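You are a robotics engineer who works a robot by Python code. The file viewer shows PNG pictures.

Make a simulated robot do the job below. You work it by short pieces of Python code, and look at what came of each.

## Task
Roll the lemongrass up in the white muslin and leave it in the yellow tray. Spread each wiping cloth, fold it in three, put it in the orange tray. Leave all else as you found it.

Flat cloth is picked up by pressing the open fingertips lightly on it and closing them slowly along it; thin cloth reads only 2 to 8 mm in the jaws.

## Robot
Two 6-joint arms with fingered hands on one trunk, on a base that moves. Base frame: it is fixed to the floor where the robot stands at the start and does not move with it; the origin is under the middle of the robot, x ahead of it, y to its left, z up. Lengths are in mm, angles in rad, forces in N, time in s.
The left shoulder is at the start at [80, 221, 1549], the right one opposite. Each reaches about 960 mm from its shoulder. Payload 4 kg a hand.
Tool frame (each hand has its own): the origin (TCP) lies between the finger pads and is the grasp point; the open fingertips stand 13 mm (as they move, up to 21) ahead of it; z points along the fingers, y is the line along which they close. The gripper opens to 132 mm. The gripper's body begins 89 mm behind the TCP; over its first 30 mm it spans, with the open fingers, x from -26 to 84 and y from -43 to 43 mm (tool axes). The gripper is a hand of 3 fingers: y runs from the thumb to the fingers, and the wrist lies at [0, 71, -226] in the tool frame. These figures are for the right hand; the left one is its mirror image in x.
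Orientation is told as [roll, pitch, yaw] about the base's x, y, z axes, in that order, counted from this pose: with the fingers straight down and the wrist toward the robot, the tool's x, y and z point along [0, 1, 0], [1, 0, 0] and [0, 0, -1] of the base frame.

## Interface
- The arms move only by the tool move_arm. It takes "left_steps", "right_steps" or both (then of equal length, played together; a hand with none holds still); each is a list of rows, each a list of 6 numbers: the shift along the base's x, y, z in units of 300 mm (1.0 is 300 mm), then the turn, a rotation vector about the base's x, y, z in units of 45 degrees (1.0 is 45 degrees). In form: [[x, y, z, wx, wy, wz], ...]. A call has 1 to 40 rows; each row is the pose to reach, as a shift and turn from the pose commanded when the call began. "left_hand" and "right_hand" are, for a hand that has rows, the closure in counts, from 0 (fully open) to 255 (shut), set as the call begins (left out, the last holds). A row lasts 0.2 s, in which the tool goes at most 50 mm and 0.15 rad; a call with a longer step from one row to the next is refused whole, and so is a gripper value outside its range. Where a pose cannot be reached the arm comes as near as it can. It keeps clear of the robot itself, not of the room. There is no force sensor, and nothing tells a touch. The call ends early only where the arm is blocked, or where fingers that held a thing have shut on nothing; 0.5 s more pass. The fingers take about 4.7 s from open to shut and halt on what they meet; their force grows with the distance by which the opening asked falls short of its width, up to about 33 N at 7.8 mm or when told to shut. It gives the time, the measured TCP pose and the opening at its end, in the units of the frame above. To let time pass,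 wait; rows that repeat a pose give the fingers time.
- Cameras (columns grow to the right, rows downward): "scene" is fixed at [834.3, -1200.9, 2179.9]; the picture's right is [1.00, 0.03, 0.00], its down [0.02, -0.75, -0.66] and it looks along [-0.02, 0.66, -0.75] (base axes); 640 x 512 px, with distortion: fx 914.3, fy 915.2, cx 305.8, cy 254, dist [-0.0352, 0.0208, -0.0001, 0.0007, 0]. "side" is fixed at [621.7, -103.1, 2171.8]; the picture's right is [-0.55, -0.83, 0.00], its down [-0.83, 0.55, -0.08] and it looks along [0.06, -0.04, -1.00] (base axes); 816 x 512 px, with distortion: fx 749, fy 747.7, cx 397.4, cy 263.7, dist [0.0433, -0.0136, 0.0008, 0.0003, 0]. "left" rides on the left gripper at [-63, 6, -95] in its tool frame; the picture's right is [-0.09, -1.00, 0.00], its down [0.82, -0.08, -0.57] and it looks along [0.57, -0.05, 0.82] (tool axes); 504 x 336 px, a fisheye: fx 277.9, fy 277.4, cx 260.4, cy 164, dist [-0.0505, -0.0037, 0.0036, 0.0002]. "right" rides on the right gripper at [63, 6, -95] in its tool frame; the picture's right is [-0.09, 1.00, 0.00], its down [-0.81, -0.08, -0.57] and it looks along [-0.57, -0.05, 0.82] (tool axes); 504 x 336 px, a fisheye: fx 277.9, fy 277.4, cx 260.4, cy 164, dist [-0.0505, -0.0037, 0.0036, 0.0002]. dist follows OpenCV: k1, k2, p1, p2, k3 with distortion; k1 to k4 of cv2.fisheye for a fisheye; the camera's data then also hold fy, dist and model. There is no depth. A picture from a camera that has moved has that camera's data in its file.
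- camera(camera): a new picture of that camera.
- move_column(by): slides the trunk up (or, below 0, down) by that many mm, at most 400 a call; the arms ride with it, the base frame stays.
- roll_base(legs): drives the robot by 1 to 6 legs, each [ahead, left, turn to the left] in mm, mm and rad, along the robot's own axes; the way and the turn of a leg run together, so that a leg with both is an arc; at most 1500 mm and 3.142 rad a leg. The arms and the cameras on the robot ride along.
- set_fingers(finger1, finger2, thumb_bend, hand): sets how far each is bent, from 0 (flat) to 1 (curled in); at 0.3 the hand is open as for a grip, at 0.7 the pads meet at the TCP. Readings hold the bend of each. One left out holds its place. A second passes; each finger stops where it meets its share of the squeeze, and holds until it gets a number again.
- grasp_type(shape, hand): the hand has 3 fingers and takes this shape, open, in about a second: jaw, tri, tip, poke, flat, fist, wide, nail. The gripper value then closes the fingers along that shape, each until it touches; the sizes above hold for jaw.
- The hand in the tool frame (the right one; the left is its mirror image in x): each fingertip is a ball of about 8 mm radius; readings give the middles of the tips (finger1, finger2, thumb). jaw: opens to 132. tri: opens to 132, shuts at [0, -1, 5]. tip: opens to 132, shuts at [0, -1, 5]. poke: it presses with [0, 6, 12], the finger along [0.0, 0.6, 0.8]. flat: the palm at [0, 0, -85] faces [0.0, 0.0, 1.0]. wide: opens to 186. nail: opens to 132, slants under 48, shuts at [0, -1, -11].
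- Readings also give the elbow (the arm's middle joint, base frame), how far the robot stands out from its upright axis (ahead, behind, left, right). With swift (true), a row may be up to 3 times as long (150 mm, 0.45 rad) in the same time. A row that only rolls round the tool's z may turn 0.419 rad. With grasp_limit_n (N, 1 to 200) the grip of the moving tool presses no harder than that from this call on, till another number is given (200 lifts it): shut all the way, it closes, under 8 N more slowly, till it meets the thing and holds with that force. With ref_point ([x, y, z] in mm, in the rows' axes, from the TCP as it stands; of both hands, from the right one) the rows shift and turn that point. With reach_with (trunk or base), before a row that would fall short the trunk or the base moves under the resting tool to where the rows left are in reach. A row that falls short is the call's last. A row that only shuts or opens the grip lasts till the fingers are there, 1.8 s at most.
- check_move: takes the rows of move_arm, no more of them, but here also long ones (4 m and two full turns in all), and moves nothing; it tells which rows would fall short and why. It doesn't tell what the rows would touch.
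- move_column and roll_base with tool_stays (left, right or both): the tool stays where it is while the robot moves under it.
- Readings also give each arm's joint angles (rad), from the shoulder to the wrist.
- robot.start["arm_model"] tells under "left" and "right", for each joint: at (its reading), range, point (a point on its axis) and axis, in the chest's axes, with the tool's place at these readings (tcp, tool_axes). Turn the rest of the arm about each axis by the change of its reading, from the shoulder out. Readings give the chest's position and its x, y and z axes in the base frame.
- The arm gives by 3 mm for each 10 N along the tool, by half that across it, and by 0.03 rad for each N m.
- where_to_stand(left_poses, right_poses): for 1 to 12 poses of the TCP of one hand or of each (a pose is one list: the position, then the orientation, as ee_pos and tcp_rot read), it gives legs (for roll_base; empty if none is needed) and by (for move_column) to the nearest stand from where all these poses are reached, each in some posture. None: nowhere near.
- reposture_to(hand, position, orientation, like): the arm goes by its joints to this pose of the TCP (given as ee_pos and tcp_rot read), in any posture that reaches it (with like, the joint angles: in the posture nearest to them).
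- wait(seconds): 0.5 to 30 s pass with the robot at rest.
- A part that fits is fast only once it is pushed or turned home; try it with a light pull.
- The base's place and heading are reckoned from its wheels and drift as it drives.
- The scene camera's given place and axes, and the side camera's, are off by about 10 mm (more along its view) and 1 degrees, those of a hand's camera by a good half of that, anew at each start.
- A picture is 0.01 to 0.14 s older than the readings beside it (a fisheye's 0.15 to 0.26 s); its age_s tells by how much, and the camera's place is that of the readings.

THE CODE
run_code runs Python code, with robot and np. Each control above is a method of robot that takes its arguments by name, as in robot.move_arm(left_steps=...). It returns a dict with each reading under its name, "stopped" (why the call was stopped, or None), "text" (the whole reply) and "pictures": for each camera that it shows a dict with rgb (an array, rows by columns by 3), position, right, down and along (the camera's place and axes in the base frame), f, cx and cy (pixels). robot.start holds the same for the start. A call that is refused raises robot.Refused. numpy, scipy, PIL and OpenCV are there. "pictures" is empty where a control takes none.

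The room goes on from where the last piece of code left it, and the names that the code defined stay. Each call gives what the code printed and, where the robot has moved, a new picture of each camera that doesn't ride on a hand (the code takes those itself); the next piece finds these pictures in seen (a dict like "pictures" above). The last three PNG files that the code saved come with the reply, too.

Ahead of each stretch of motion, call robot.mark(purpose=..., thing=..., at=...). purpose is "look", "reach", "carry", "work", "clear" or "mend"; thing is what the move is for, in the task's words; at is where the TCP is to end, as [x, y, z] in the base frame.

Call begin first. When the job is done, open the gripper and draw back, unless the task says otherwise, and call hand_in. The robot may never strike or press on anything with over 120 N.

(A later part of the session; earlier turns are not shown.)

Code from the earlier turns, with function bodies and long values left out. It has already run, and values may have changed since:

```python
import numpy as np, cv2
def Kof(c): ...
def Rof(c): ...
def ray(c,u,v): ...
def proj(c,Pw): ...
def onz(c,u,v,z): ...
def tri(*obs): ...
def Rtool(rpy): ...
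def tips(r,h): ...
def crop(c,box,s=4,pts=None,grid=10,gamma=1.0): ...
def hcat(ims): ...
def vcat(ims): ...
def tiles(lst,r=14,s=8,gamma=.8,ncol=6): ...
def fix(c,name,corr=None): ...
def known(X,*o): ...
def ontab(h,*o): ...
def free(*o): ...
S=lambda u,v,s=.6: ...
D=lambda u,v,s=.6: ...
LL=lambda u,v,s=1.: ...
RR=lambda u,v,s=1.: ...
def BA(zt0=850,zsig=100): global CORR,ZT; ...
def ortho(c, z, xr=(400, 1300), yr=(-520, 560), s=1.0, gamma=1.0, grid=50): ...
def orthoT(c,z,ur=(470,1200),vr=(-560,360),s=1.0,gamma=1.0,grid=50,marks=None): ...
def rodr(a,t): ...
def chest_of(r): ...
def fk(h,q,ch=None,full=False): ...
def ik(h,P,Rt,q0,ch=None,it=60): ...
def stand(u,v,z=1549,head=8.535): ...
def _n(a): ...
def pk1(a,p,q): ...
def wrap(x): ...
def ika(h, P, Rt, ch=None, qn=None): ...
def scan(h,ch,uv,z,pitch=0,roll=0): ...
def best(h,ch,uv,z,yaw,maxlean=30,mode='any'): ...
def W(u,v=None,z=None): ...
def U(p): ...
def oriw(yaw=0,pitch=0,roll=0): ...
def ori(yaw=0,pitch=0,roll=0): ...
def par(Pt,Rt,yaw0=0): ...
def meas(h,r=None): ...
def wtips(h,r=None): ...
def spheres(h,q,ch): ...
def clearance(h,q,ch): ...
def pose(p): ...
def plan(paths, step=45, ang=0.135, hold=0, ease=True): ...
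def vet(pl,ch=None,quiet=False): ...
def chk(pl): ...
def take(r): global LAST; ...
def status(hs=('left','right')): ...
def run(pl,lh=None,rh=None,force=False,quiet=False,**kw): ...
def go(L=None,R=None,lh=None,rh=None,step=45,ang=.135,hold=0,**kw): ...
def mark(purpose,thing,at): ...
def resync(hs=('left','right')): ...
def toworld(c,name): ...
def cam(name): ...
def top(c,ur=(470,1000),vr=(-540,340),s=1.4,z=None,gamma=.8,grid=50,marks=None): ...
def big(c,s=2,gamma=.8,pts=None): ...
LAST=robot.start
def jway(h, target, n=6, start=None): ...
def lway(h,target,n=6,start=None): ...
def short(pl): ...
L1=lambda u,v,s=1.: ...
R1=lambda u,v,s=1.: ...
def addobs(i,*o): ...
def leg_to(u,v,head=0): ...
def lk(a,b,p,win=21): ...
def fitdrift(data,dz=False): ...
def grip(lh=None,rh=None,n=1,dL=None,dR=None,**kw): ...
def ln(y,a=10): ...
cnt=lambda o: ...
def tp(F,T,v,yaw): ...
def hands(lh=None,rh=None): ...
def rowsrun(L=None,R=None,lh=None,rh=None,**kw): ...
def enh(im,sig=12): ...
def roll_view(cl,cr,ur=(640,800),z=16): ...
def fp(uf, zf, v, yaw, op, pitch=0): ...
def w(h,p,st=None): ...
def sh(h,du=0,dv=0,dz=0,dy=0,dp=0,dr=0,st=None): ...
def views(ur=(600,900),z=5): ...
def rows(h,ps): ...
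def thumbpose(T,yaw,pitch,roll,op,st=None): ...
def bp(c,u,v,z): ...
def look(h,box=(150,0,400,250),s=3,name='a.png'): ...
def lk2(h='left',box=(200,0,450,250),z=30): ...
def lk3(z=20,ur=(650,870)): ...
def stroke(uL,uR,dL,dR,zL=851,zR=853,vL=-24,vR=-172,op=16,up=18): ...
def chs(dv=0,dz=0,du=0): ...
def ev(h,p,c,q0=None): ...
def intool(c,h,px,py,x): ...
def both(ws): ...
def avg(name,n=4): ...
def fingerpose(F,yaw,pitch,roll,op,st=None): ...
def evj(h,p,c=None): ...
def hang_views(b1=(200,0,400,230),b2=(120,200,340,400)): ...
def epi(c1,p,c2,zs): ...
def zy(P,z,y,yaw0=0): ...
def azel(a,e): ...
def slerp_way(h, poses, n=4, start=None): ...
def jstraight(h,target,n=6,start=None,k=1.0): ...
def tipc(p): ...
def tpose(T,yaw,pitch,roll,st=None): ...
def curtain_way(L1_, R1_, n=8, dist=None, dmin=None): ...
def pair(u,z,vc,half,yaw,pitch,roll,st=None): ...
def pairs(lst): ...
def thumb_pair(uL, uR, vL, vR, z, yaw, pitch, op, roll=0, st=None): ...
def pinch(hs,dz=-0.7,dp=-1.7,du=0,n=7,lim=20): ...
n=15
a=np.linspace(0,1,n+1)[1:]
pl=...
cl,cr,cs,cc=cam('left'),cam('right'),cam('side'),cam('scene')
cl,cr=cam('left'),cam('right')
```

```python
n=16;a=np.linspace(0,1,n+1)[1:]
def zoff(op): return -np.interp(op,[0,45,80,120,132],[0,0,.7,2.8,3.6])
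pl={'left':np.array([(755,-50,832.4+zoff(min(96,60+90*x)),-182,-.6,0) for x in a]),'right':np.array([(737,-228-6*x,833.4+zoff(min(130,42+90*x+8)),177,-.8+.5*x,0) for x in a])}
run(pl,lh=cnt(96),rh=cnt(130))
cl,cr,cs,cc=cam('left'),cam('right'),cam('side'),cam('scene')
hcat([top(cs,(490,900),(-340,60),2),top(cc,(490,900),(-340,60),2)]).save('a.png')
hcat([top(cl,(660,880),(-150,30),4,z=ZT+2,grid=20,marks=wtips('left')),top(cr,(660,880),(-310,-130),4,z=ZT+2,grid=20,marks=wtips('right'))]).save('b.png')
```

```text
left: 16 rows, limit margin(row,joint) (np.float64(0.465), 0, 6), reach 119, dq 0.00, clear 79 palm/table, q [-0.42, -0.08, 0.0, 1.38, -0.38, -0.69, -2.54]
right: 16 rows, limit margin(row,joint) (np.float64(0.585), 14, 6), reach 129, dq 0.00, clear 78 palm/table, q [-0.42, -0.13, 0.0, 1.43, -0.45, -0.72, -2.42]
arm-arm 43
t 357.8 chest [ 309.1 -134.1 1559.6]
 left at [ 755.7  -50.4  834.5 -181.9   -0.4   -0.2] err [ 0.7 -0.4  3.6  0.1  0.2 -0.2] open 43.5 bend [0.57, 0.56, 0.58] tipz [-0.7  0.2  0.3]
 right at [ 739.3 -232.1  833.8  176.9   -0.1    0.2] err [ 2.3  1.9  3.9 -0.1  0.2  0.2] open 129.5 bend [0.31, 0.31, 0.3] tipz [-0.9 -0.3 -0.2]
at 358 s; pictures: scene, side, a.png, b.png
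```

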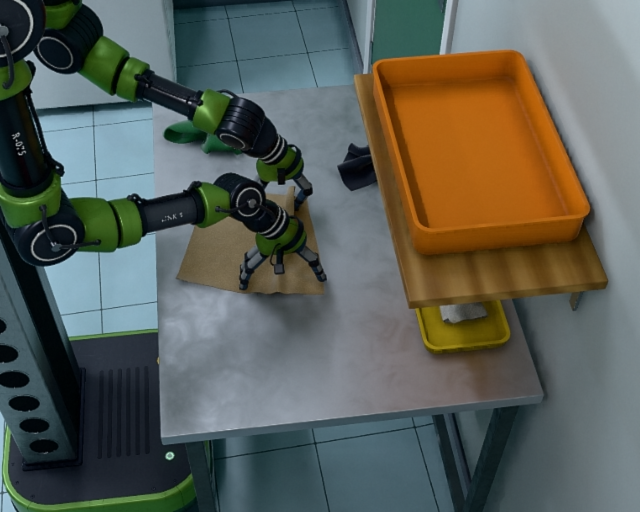

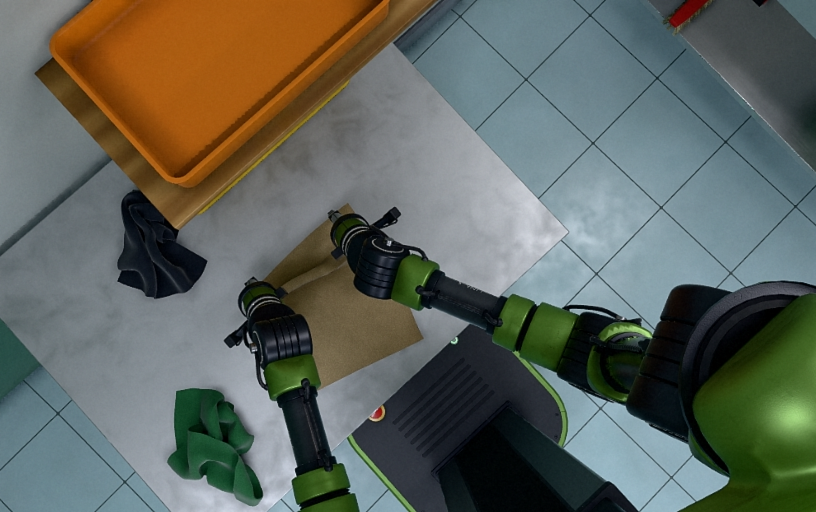

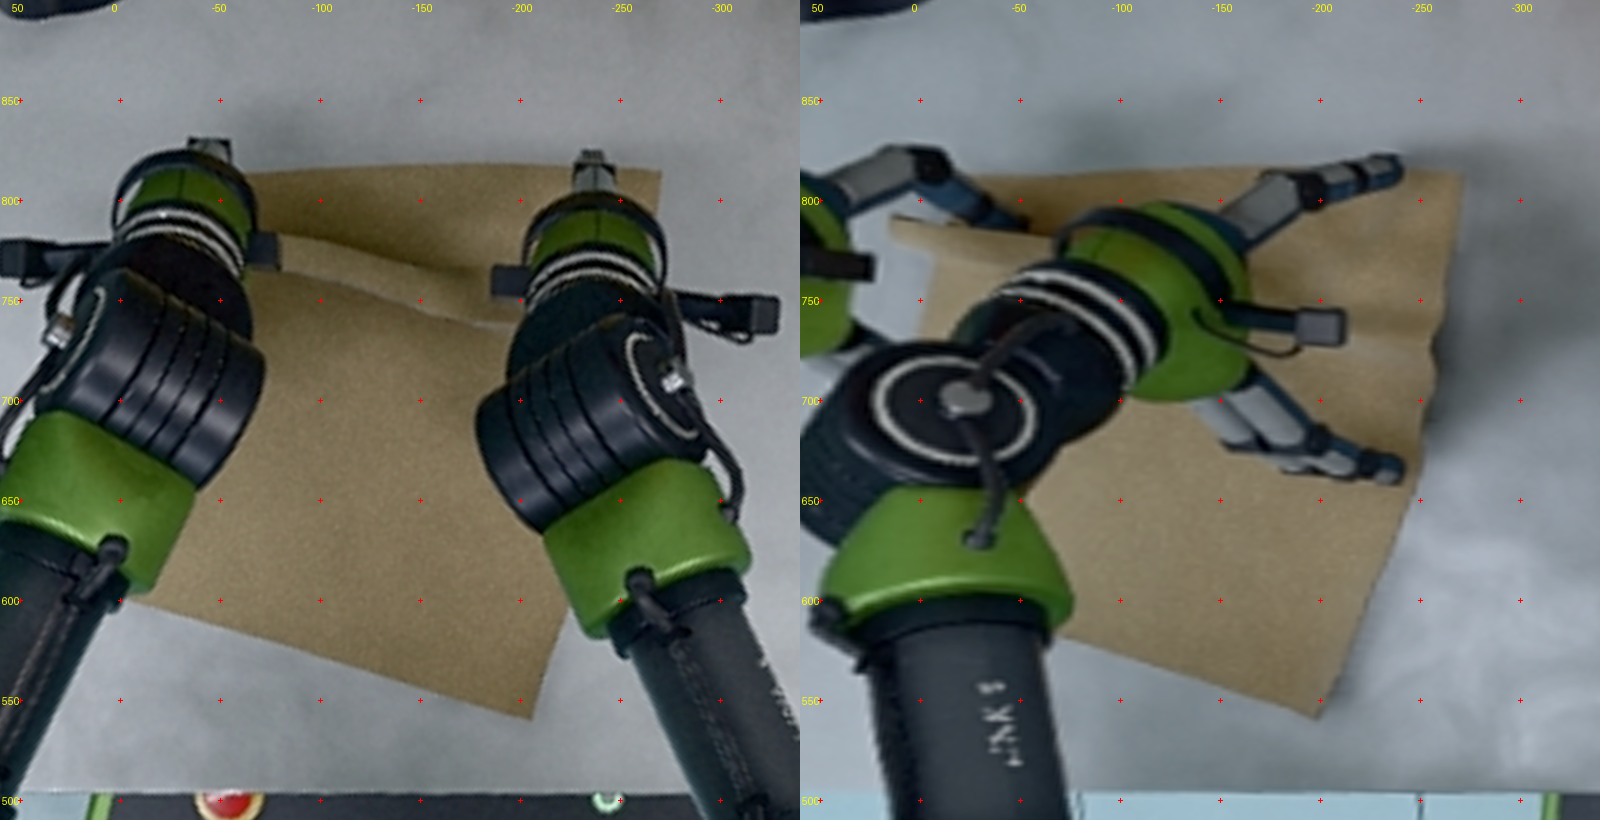

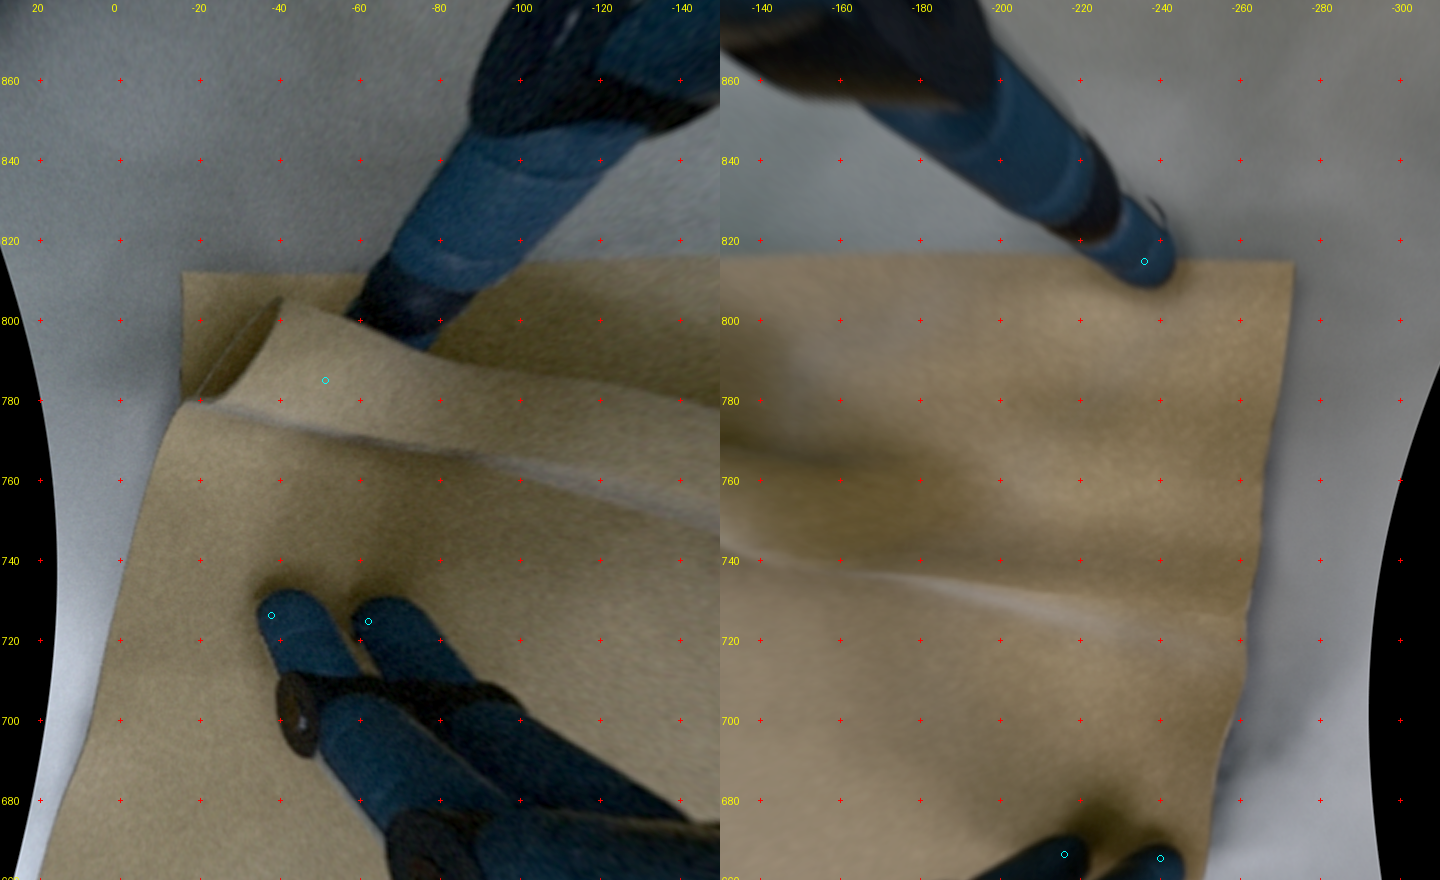

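```python
print(cnt(96),cnt(60),cnt(130));print(LAST['text'][:2500])
r=robot.camera(camera='left');print(r['text'][:1500])
big(cam('left'),2).save('a.png')
```

```text
70 139 4
t: 357.8
left_ee_pos: [749.4, 65.3, 834.5]
left_tcp_rot: [0.003, -0.007, -3.026]
left_opening: 43.5
left_shape: tip
left_bend: [0.57, 0.56, 0.58]
left_fingertips: [[-11.6, 30.1, 5.5], [12.6, 30.7, 4.7], [0.1, -29.1, 4.1]]
left_joint angles: [-0.421, -0.091, 0.0, 1.408, -0.38, -0.702, -2.536]
left_elbow: [371.0, 145.0, 1183.0]
right_ee_pos: [760.0, -116.8, 833.8]
right_tcp_rot: [-0.004, -0.002, -3.047]
right_opening: 129.5
right_shape: tip
right_bend: [0.31, 0.31, 0.3]
right_fingertips: [[11.9, 73.3, 4.9], [-12.0, 73.7, 4.4], [0.1, -75.5, 4.0]]
right_joint angles: [-0.426, -0.136, 0.0, 1.45, -0.457, -0.728, -2.409]
right_elbow: [420.0, -298.0, 1183.0]
left joints allow a turn about the tool's z of: [0.175, -5.76]
right joints allow a turn about the tool's z of: [5.76, -0.175]
trunk travel left (down, up): [-812.0, 28.0]
robot x, y, heading: [319.4, -85.0, 0.146]
stands out: [520.0, 290.0, 320.0, 320.0]
chest position: [320.0, -83.5, 1559.6]
chest axes: [[0.9894, 0.1451, 0.0003], [-0.1451, 0.9894, -0.0004], [-0.0004, 0.0004, 1.0]]
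taken
at 358 s; pictures: a.png
```

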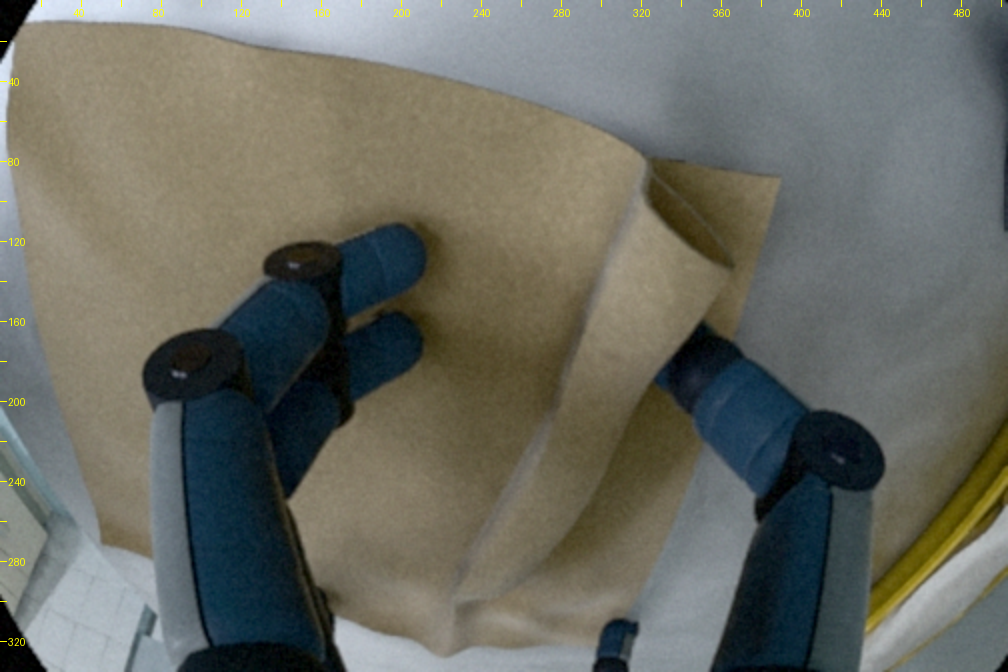

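```python
n=8;a=np.linspace(0,1,n+1)[1:]
mark('mend','pull the pleat out of the tan wiping cloth',(725,-50,831))
pl={'left':np.array([(755-17*x,-50,832.4+zoff(43+45*x),-182,-.2,0) for x in a])}
run(pl,lh=cnt(88),grasp_limit_n=200)
cl,cr,cs,cc=cam('left'),cam('right'),cam('side'),cam('scene')
hcat([top(cs,(490,900),(-340,60),2),top(cc,(490,900),(-340,60),2)]).save('a.png')
hcat([top(cl,(660,880),(-150,30),4,z=ZT+2,grid=20,marks=wtips('left')),top(cr,(660,880),(-310,-130),4,z=ZT+2,grid=20,marks=wtips('right'))]).save('b.png')
```

```text
left: 8 rows, limit margin(row,joint) (np.float64(0.475), 0, 6), reach 121, dq 0.01, clear 79 palm/table, q [-0.44, -0.12, 0.0, 1.42, -0.41, -0.7, -2.5]
t 360.0 chest [ 309.5 -134.4 1559.6]
 left at [ 738.   -49.9  833.8 -181.9   -0.2   -0.3] err [ 0.   0.1  2.5  0.1  0.  -0.3] open 36.6 bend [0.6, 0.6, 0.6] tipz [0.3 0.1 0.2]
at 360 s; pictures: scene, side, a.png, b.png
```

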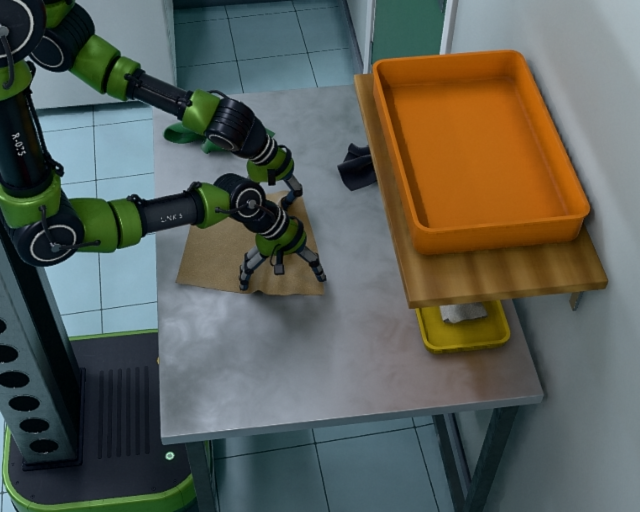

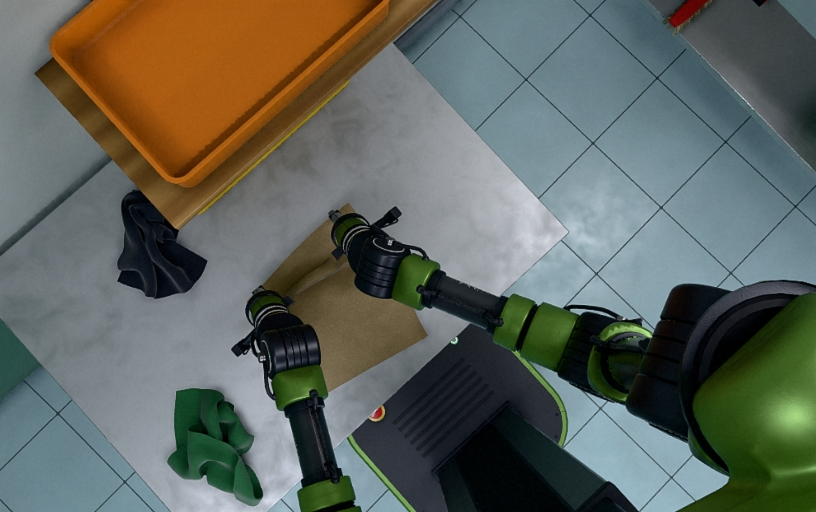

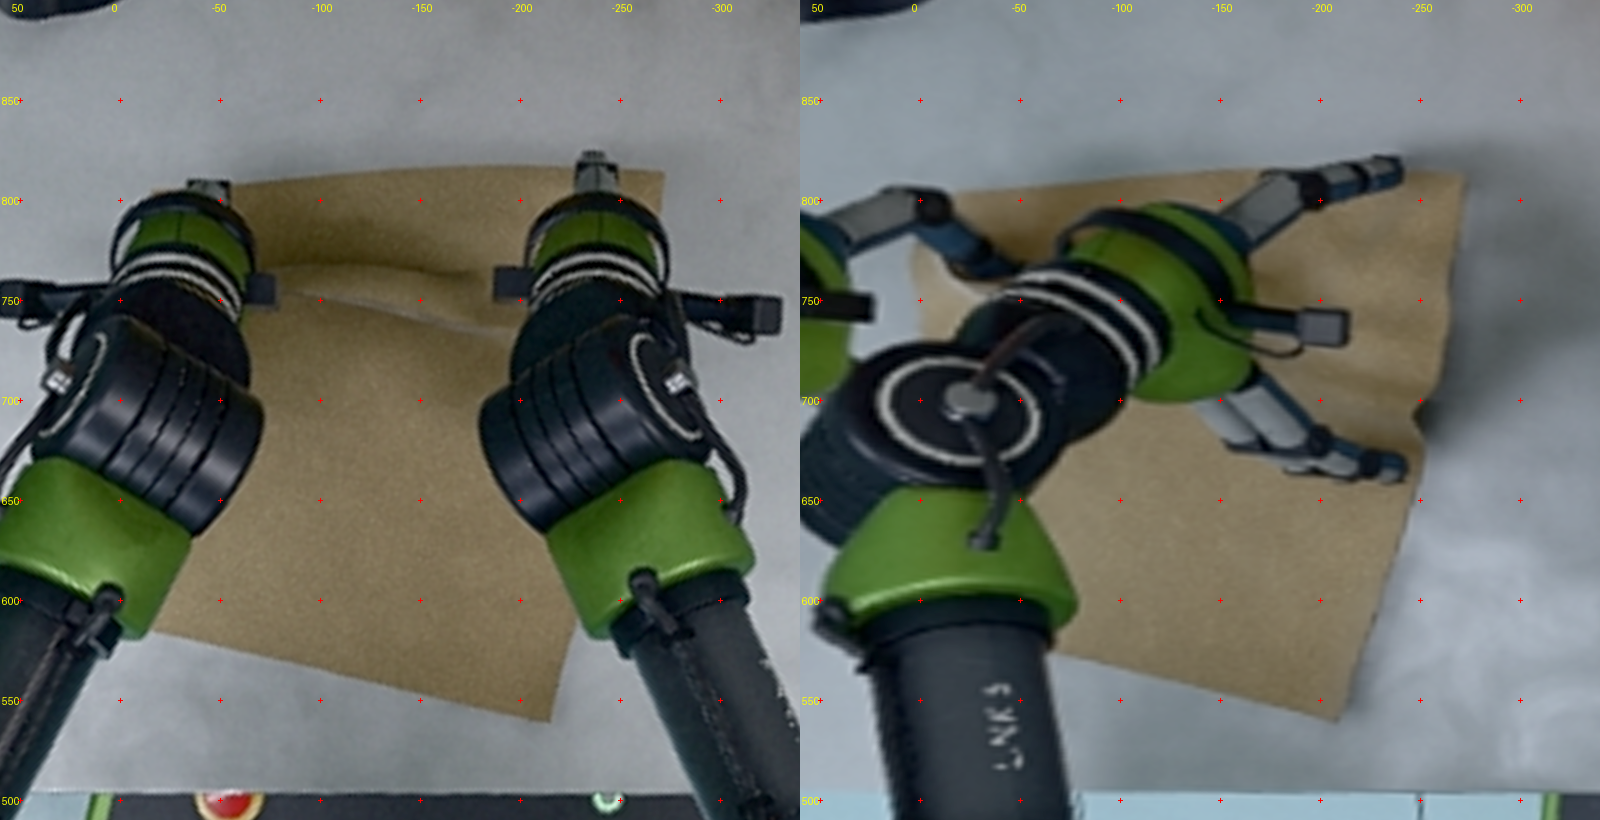

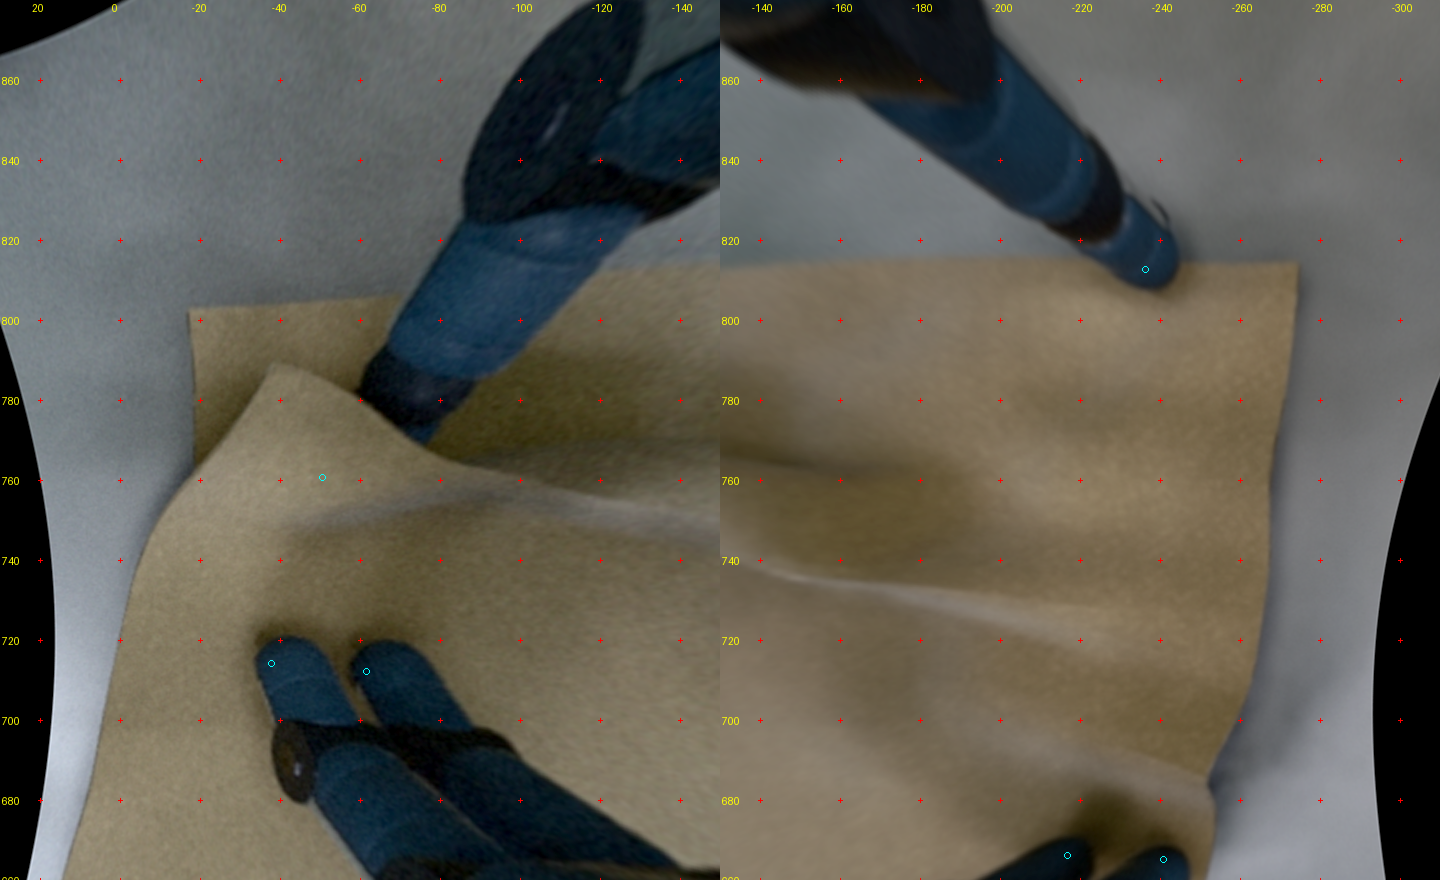

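```python
print(LAST['left_fingertips'],LAST['left_opening'],LAST['stopped'])
go(L=[sh('left',3,0,9,st=3)],lh=cnt(52))
print(LAST['text'][:400])
cl=cam('left');big(cl,2).save('a.png')
```

```text
[[-11.3, 24.3, 3.6], [12.5, 25.6, 4.0], [0.0, -22.7, 3.7]] 36.6 None
left: 4 rows, limit margin(row,joint) (np.float64(0.482), 3, 6), reach 130, dq 0.01, clear 82 palm/table, q [-0.44, -0.12, 0.0, 1.45, -0.39, -0.72, -2.52]
t 361.7 chest [ 310.5 -134.3 1559.7]
 left at [ 741.7  -49.4  840.3 -181.9   -0.1   -0.3] err [ 0.7  0.6  0.   0.1  0.1 -0.3] open 52.9 bend [0.54, 0.54, 0.54] tipz [5.1 5.5 6.2]
t: 361.7
left_ee_pos: [735.4, 64.2, 840.3]
left_tcp_rot: [0.005, -0.002, -3.026]
left_opening: 52.9
left_shape: tip
left_bend: [0.54, 0.54, 0.54]
left_fingertips: [[-10.7, 33.4, 5.3], [12.4, 33.8, 5.1], [0.3, -34.3, 4.2]]
left_joint angles: [-0.438, -0.136, 0.0, 1.471, -0.391, -0.717, -2.519]
left_elbow: [355.0, 150.0, 1183.0]
right_ee_pos: [760.6, -117.7, 834.3]
right_tcp_rot: [-0.004, 0.0, -3.04
at 362 s; pictures: scene, side, a.png
```

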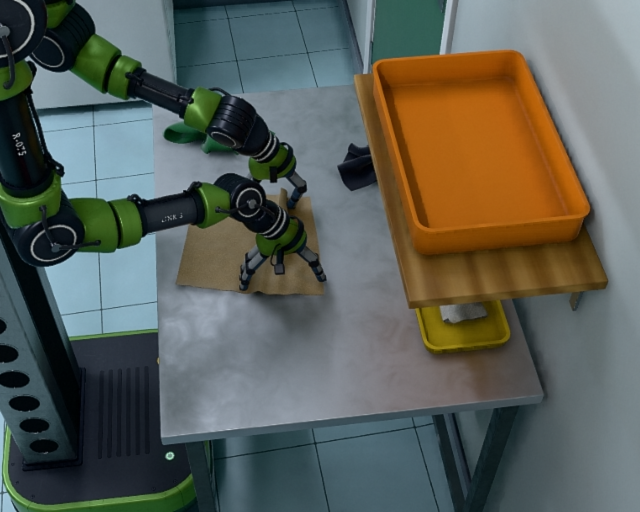

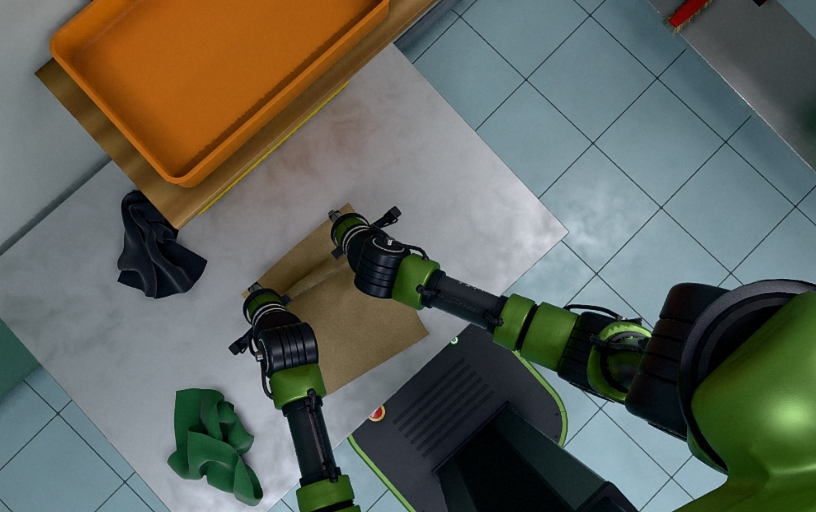

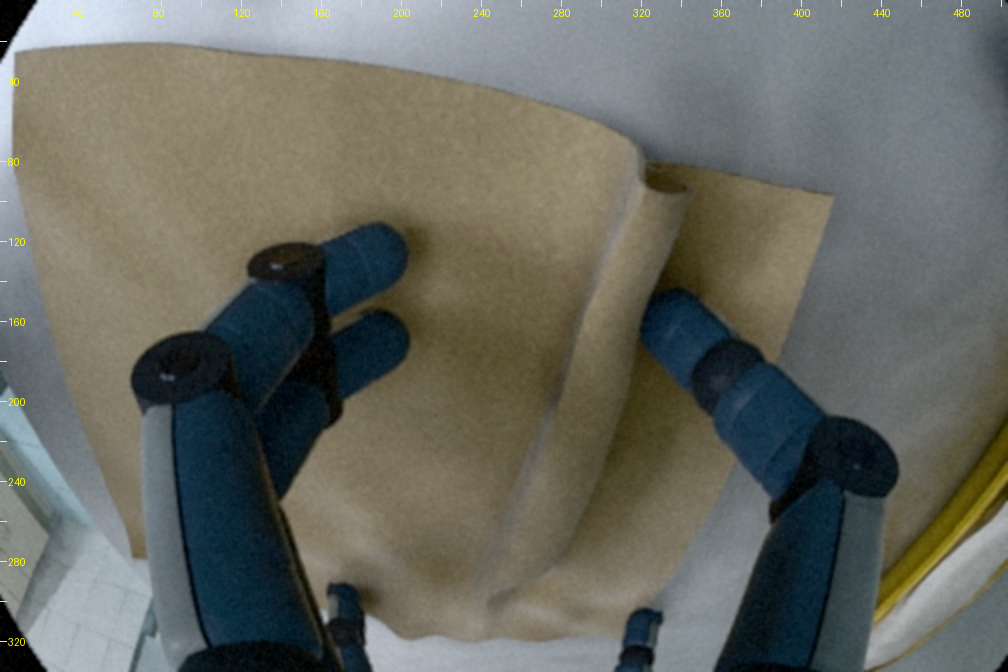

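```python
zf=ZT+8-1.2
P=lambda u,v,z,pt,st: tuple(fingerpose((u,v,z),-180,pt,0,52)[:6])+(st,)
ws=[P(706,-48,836,14,10),P(705,-46,833,30,10),P(704,-46,zf,30,5),P(680,-43,zf,30,9),P(655,-42,zf,30,9)]
print(np.round(ws,1))
mark('mend','pull the pleat out of the tan wiping cloth',ws[-1])
go(L=ws)
cl,cr,cs,cc=cam('left'),cam('right'),cam('side'),cam('scene')
hcat([top(cs,(490,900),(-340,60),2),top(cc,(490,900),(-340,60),2)]).save('a.png')
hcat([big(cl,1),big(cr,1)]).save('b.png')
```

```text
[[ 738.5  -48.   849.3 -180.    14.     0.    10. ]
 [ 732.6  -46.   854.7 -180.    30.     0.    10. ]
 [ 731.6  -46.   850.4 -180.    30.     0.     5. ]
 [ 707.6  -43.   850.4 -180.    30.     0.     9. ]
 [ 682.6  -42.   850.4 -180.    30.     0.     9. ]]
left: 11 rows, limit margin(row,joint) (np.float64(0.695), 0, 6), reach 131, dq 0.34, clear 83 palm/table, q [-0.81, -0.4, 0.0, 1.5, -1.55, -0.75, -1.25]
t 364.6 chest [ 309.7 -134.  1559.6]
 left at [ 682.2  -41.8  850.8 -180.1   29.9   -0.2] err [-0.4  0.2  0.4 -0.1 -0.1 -0.2] open 52.7 bend [0.54, 0.54, 0.54] tipz [-0.3 -0.3 34.4]
at 365 s; pictures: scene, side, a.png, b.png
```

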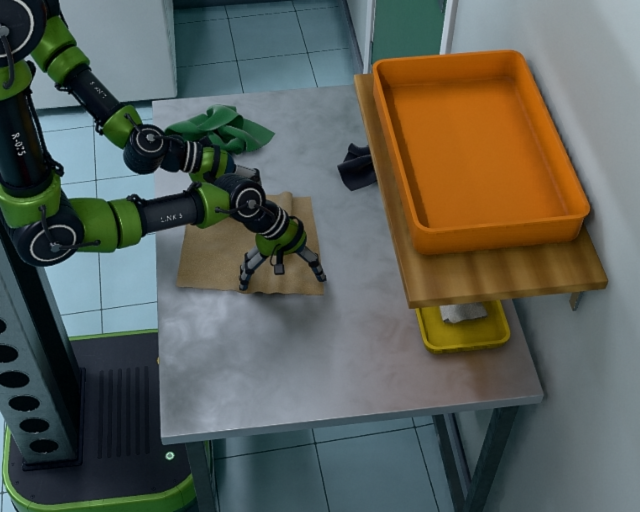

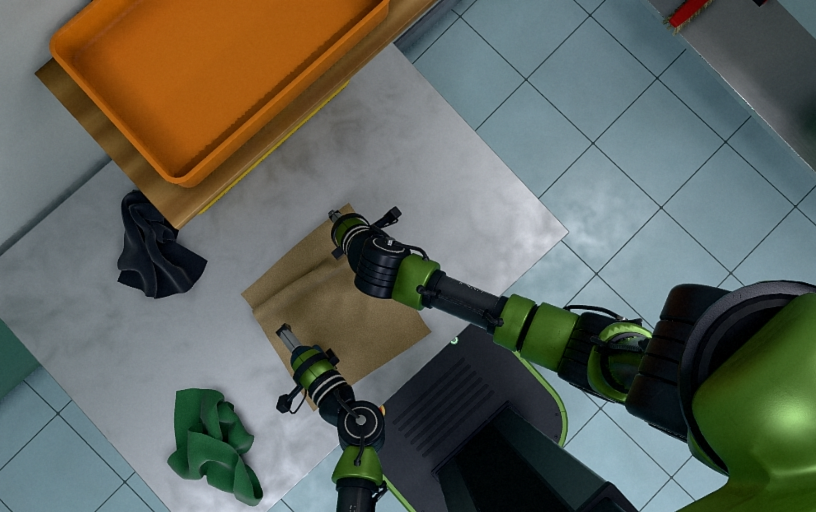

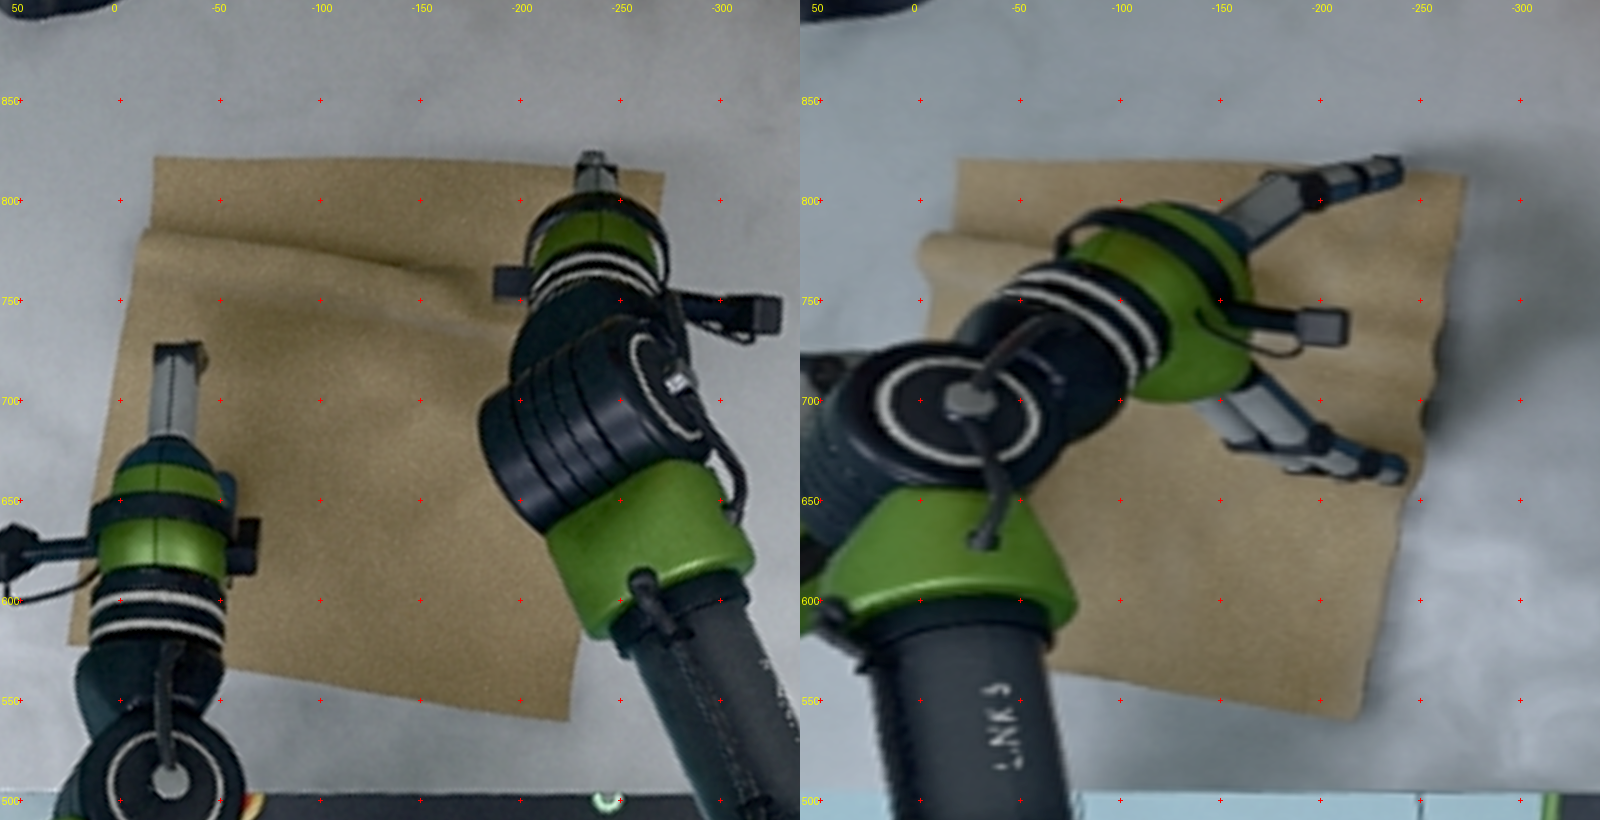

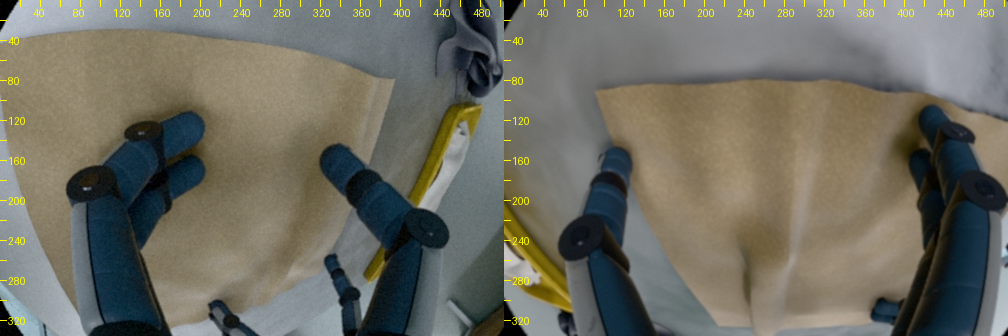

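```python
def frame(O,E):
    # O: near left corner, E: near right corner -> origin, axis away from the robot, axis to the right, turn in degrees
    O=np.array(O,float);b=np.array(E,float)-O;Wd=np.linalg.norm(b);b/=Wd;a=np.array([-b[1],b[0]])
    return O,a,b,Wd,np.degrees(np.arctan2(a[1],a[0]))
def at(F,s,y): return F[0]+F[1]*s+F[2]*y
F=frame((578,27),(539,-225));print(F)
ZP={'left':832.0,'right':833.2};OF={'left':np.array([1.0,-0.3]),'right':np.array([1.6,-0.3])}
def cross(F,s,m=28):
    return (np.r_[at(F,s,m)-OF['left'],ZP['left'],-180+F[4],-.8,0],np.r_[at(F,s,F[3]-m)-OF['right'],ZP['right'],180+F[4],-.8,0])
L2,R2=cross(F,93);print(L2,R2)
mark('reach','near fold line of the tan wiping cloth',R2)
go(L=[(682,-41,864,-181,26,0,20),(672,-24,866,-186,10,0,6),(*L2[:2],848,*L2[3:],2),(*L2[:2],840,*L2[3:],5),(*L2,5)],
   R=[(736,-233,853,177,0,0,20),(670,-218,866,173,0,0,8),(*R2[:2],849,*R2[3:],8),(*R2[:2],841,*R2[3:],5),(*R2,5)],lh=cnt(34),rh=cnt(34))
cl,cr,cs=cam('left'),cam('right'),cam('side')
hcat([top(cs,(490,900),(-340,60),2),vcat([big(cl,1),big(cr,1)])]).save('a.png')
```

```text
(array([578.,  27.]), array([ 1. , -0.2]), array([-0.2, -1. ]), np.float64(255.0), np.float64(-8.797410709991064))
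[ 664.6  -14.6  832.  -188.8   -0.8    0. ] [ 633.6 -211.3  833.2  171.2   -0.8    0. ]
left: 38 rows, limit margin(row,joint) (np.float64(0.259), 33, 6), reach 162, dq 0.15, clear 80 palm/table, q [-0.4, -0.33, 0.0, 1.61, -0.27, -0.63, -2.72]
right: 38 rows, limit margin(row,joint) (np.float64(0.553), 0, 6), reach 146, dq 0.03, clear 81 palm/table, q [-0.71, -0.31, 0.0, 1.6, -0.65, -0.91, -1.98]
arm-arm 64
t 373.2 chest [ 309.2 -134.7 1559.6]
 left at [ 666.2  -15.   835.2 -188.8   -0.6   -0.3] err [ 1.6 -0.4  3.2 -0.   0.2 -0.3] open 33.8 bend [0.6, 0.6, 0.6] tipz [1.3 0.  1.7]
 right at [ 635.1 -211.1  835.5  171.3   -0.6   -0. ] err [ 1.5  0.2  2.3  0.1  0.2 -0. ] open 34.3 bend [0.6, 0.6, 0.6] tipz [ 0.1 -0.   1.4]
at 373 s; pictures: scene, side, a.png
```

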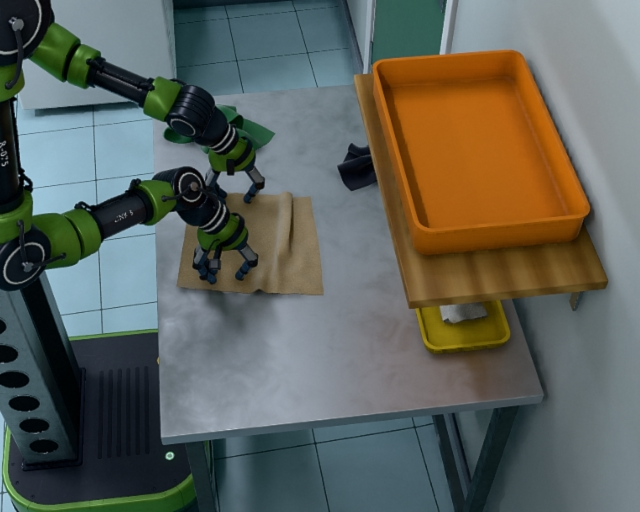

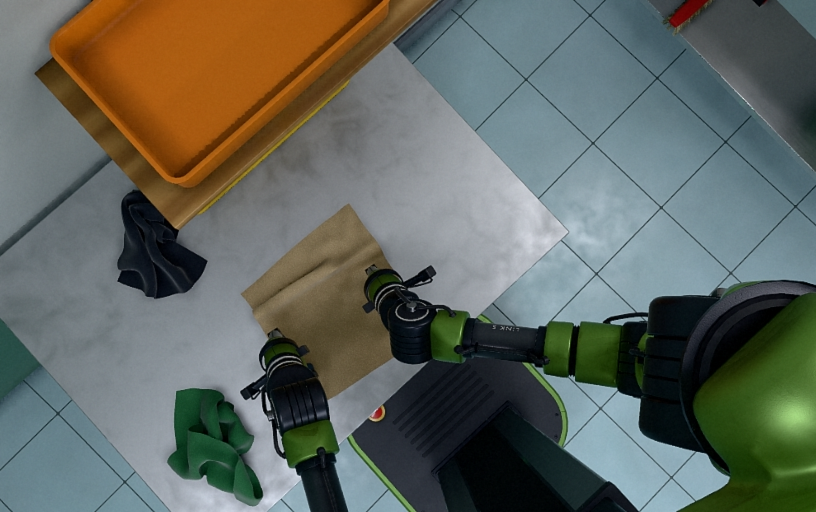

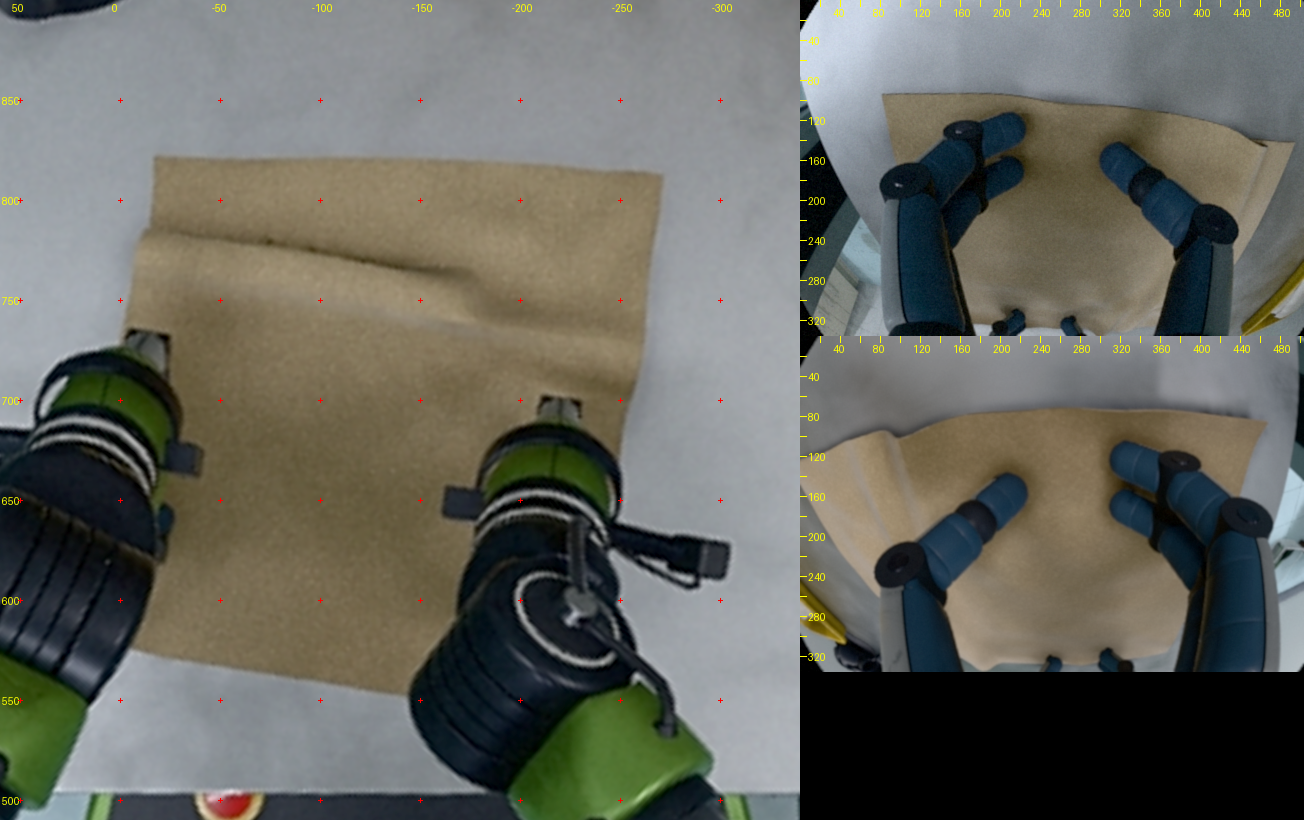

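```python
pinch(('left','right'),dz=0,dp=-.6,n=8,lim=20)
cl,cr,cs=cam('left'),cam('right'),cam('side')
top(cs,(490,900),(-340,60),2).save('a.png')
hcat([crop(cl,(100,20,420,300),3,grid=20,gamma=.7),crop(cr,(120,20,420,300),3,grid=20,gamma=.7)]).save('b.png')
```

```text
left: 8 rows, limit margin(row,joint) (np.float64(0.261), 0, 6), reach 168, dq 0.00, clear 80 palm/table, q [-0.4, -0.33, 0.0, 1.61, -0.25, -0.64, -2.74]
right: 8 rows, limit margin(row,joint) (np.float64(0.844), 0, 1), reach 166, dq 0.00, clear 81 palm/table, q [-0.7, -0.31, 0.0, 1.6, -0.63, -0.92, -1.99]
arm-arm 70
t 375.5 chest [ 309.1 -134.6 1559.6]
 left at [ 665.8  -15.2  835.4 -188.8   -1.2   -0.3] err [ 1.1 -0.7  3.4 -0.   0.2 -0.3] open 0.0 bend [0.7, 0.71, 0.7] tipz [ 0.7 -0.2  0.9]
 right at [ 634.8 -209.8  835.9  171.3   -1.4    0.2] err [1.2 1.5 2.7 0.1 0.  0.2] open 0.0 bend [0.71, 0.71, 0.7] tipz [0.7 0.7 1.7]
at 376 s; pictures: scene, side, a.png, b.png
```

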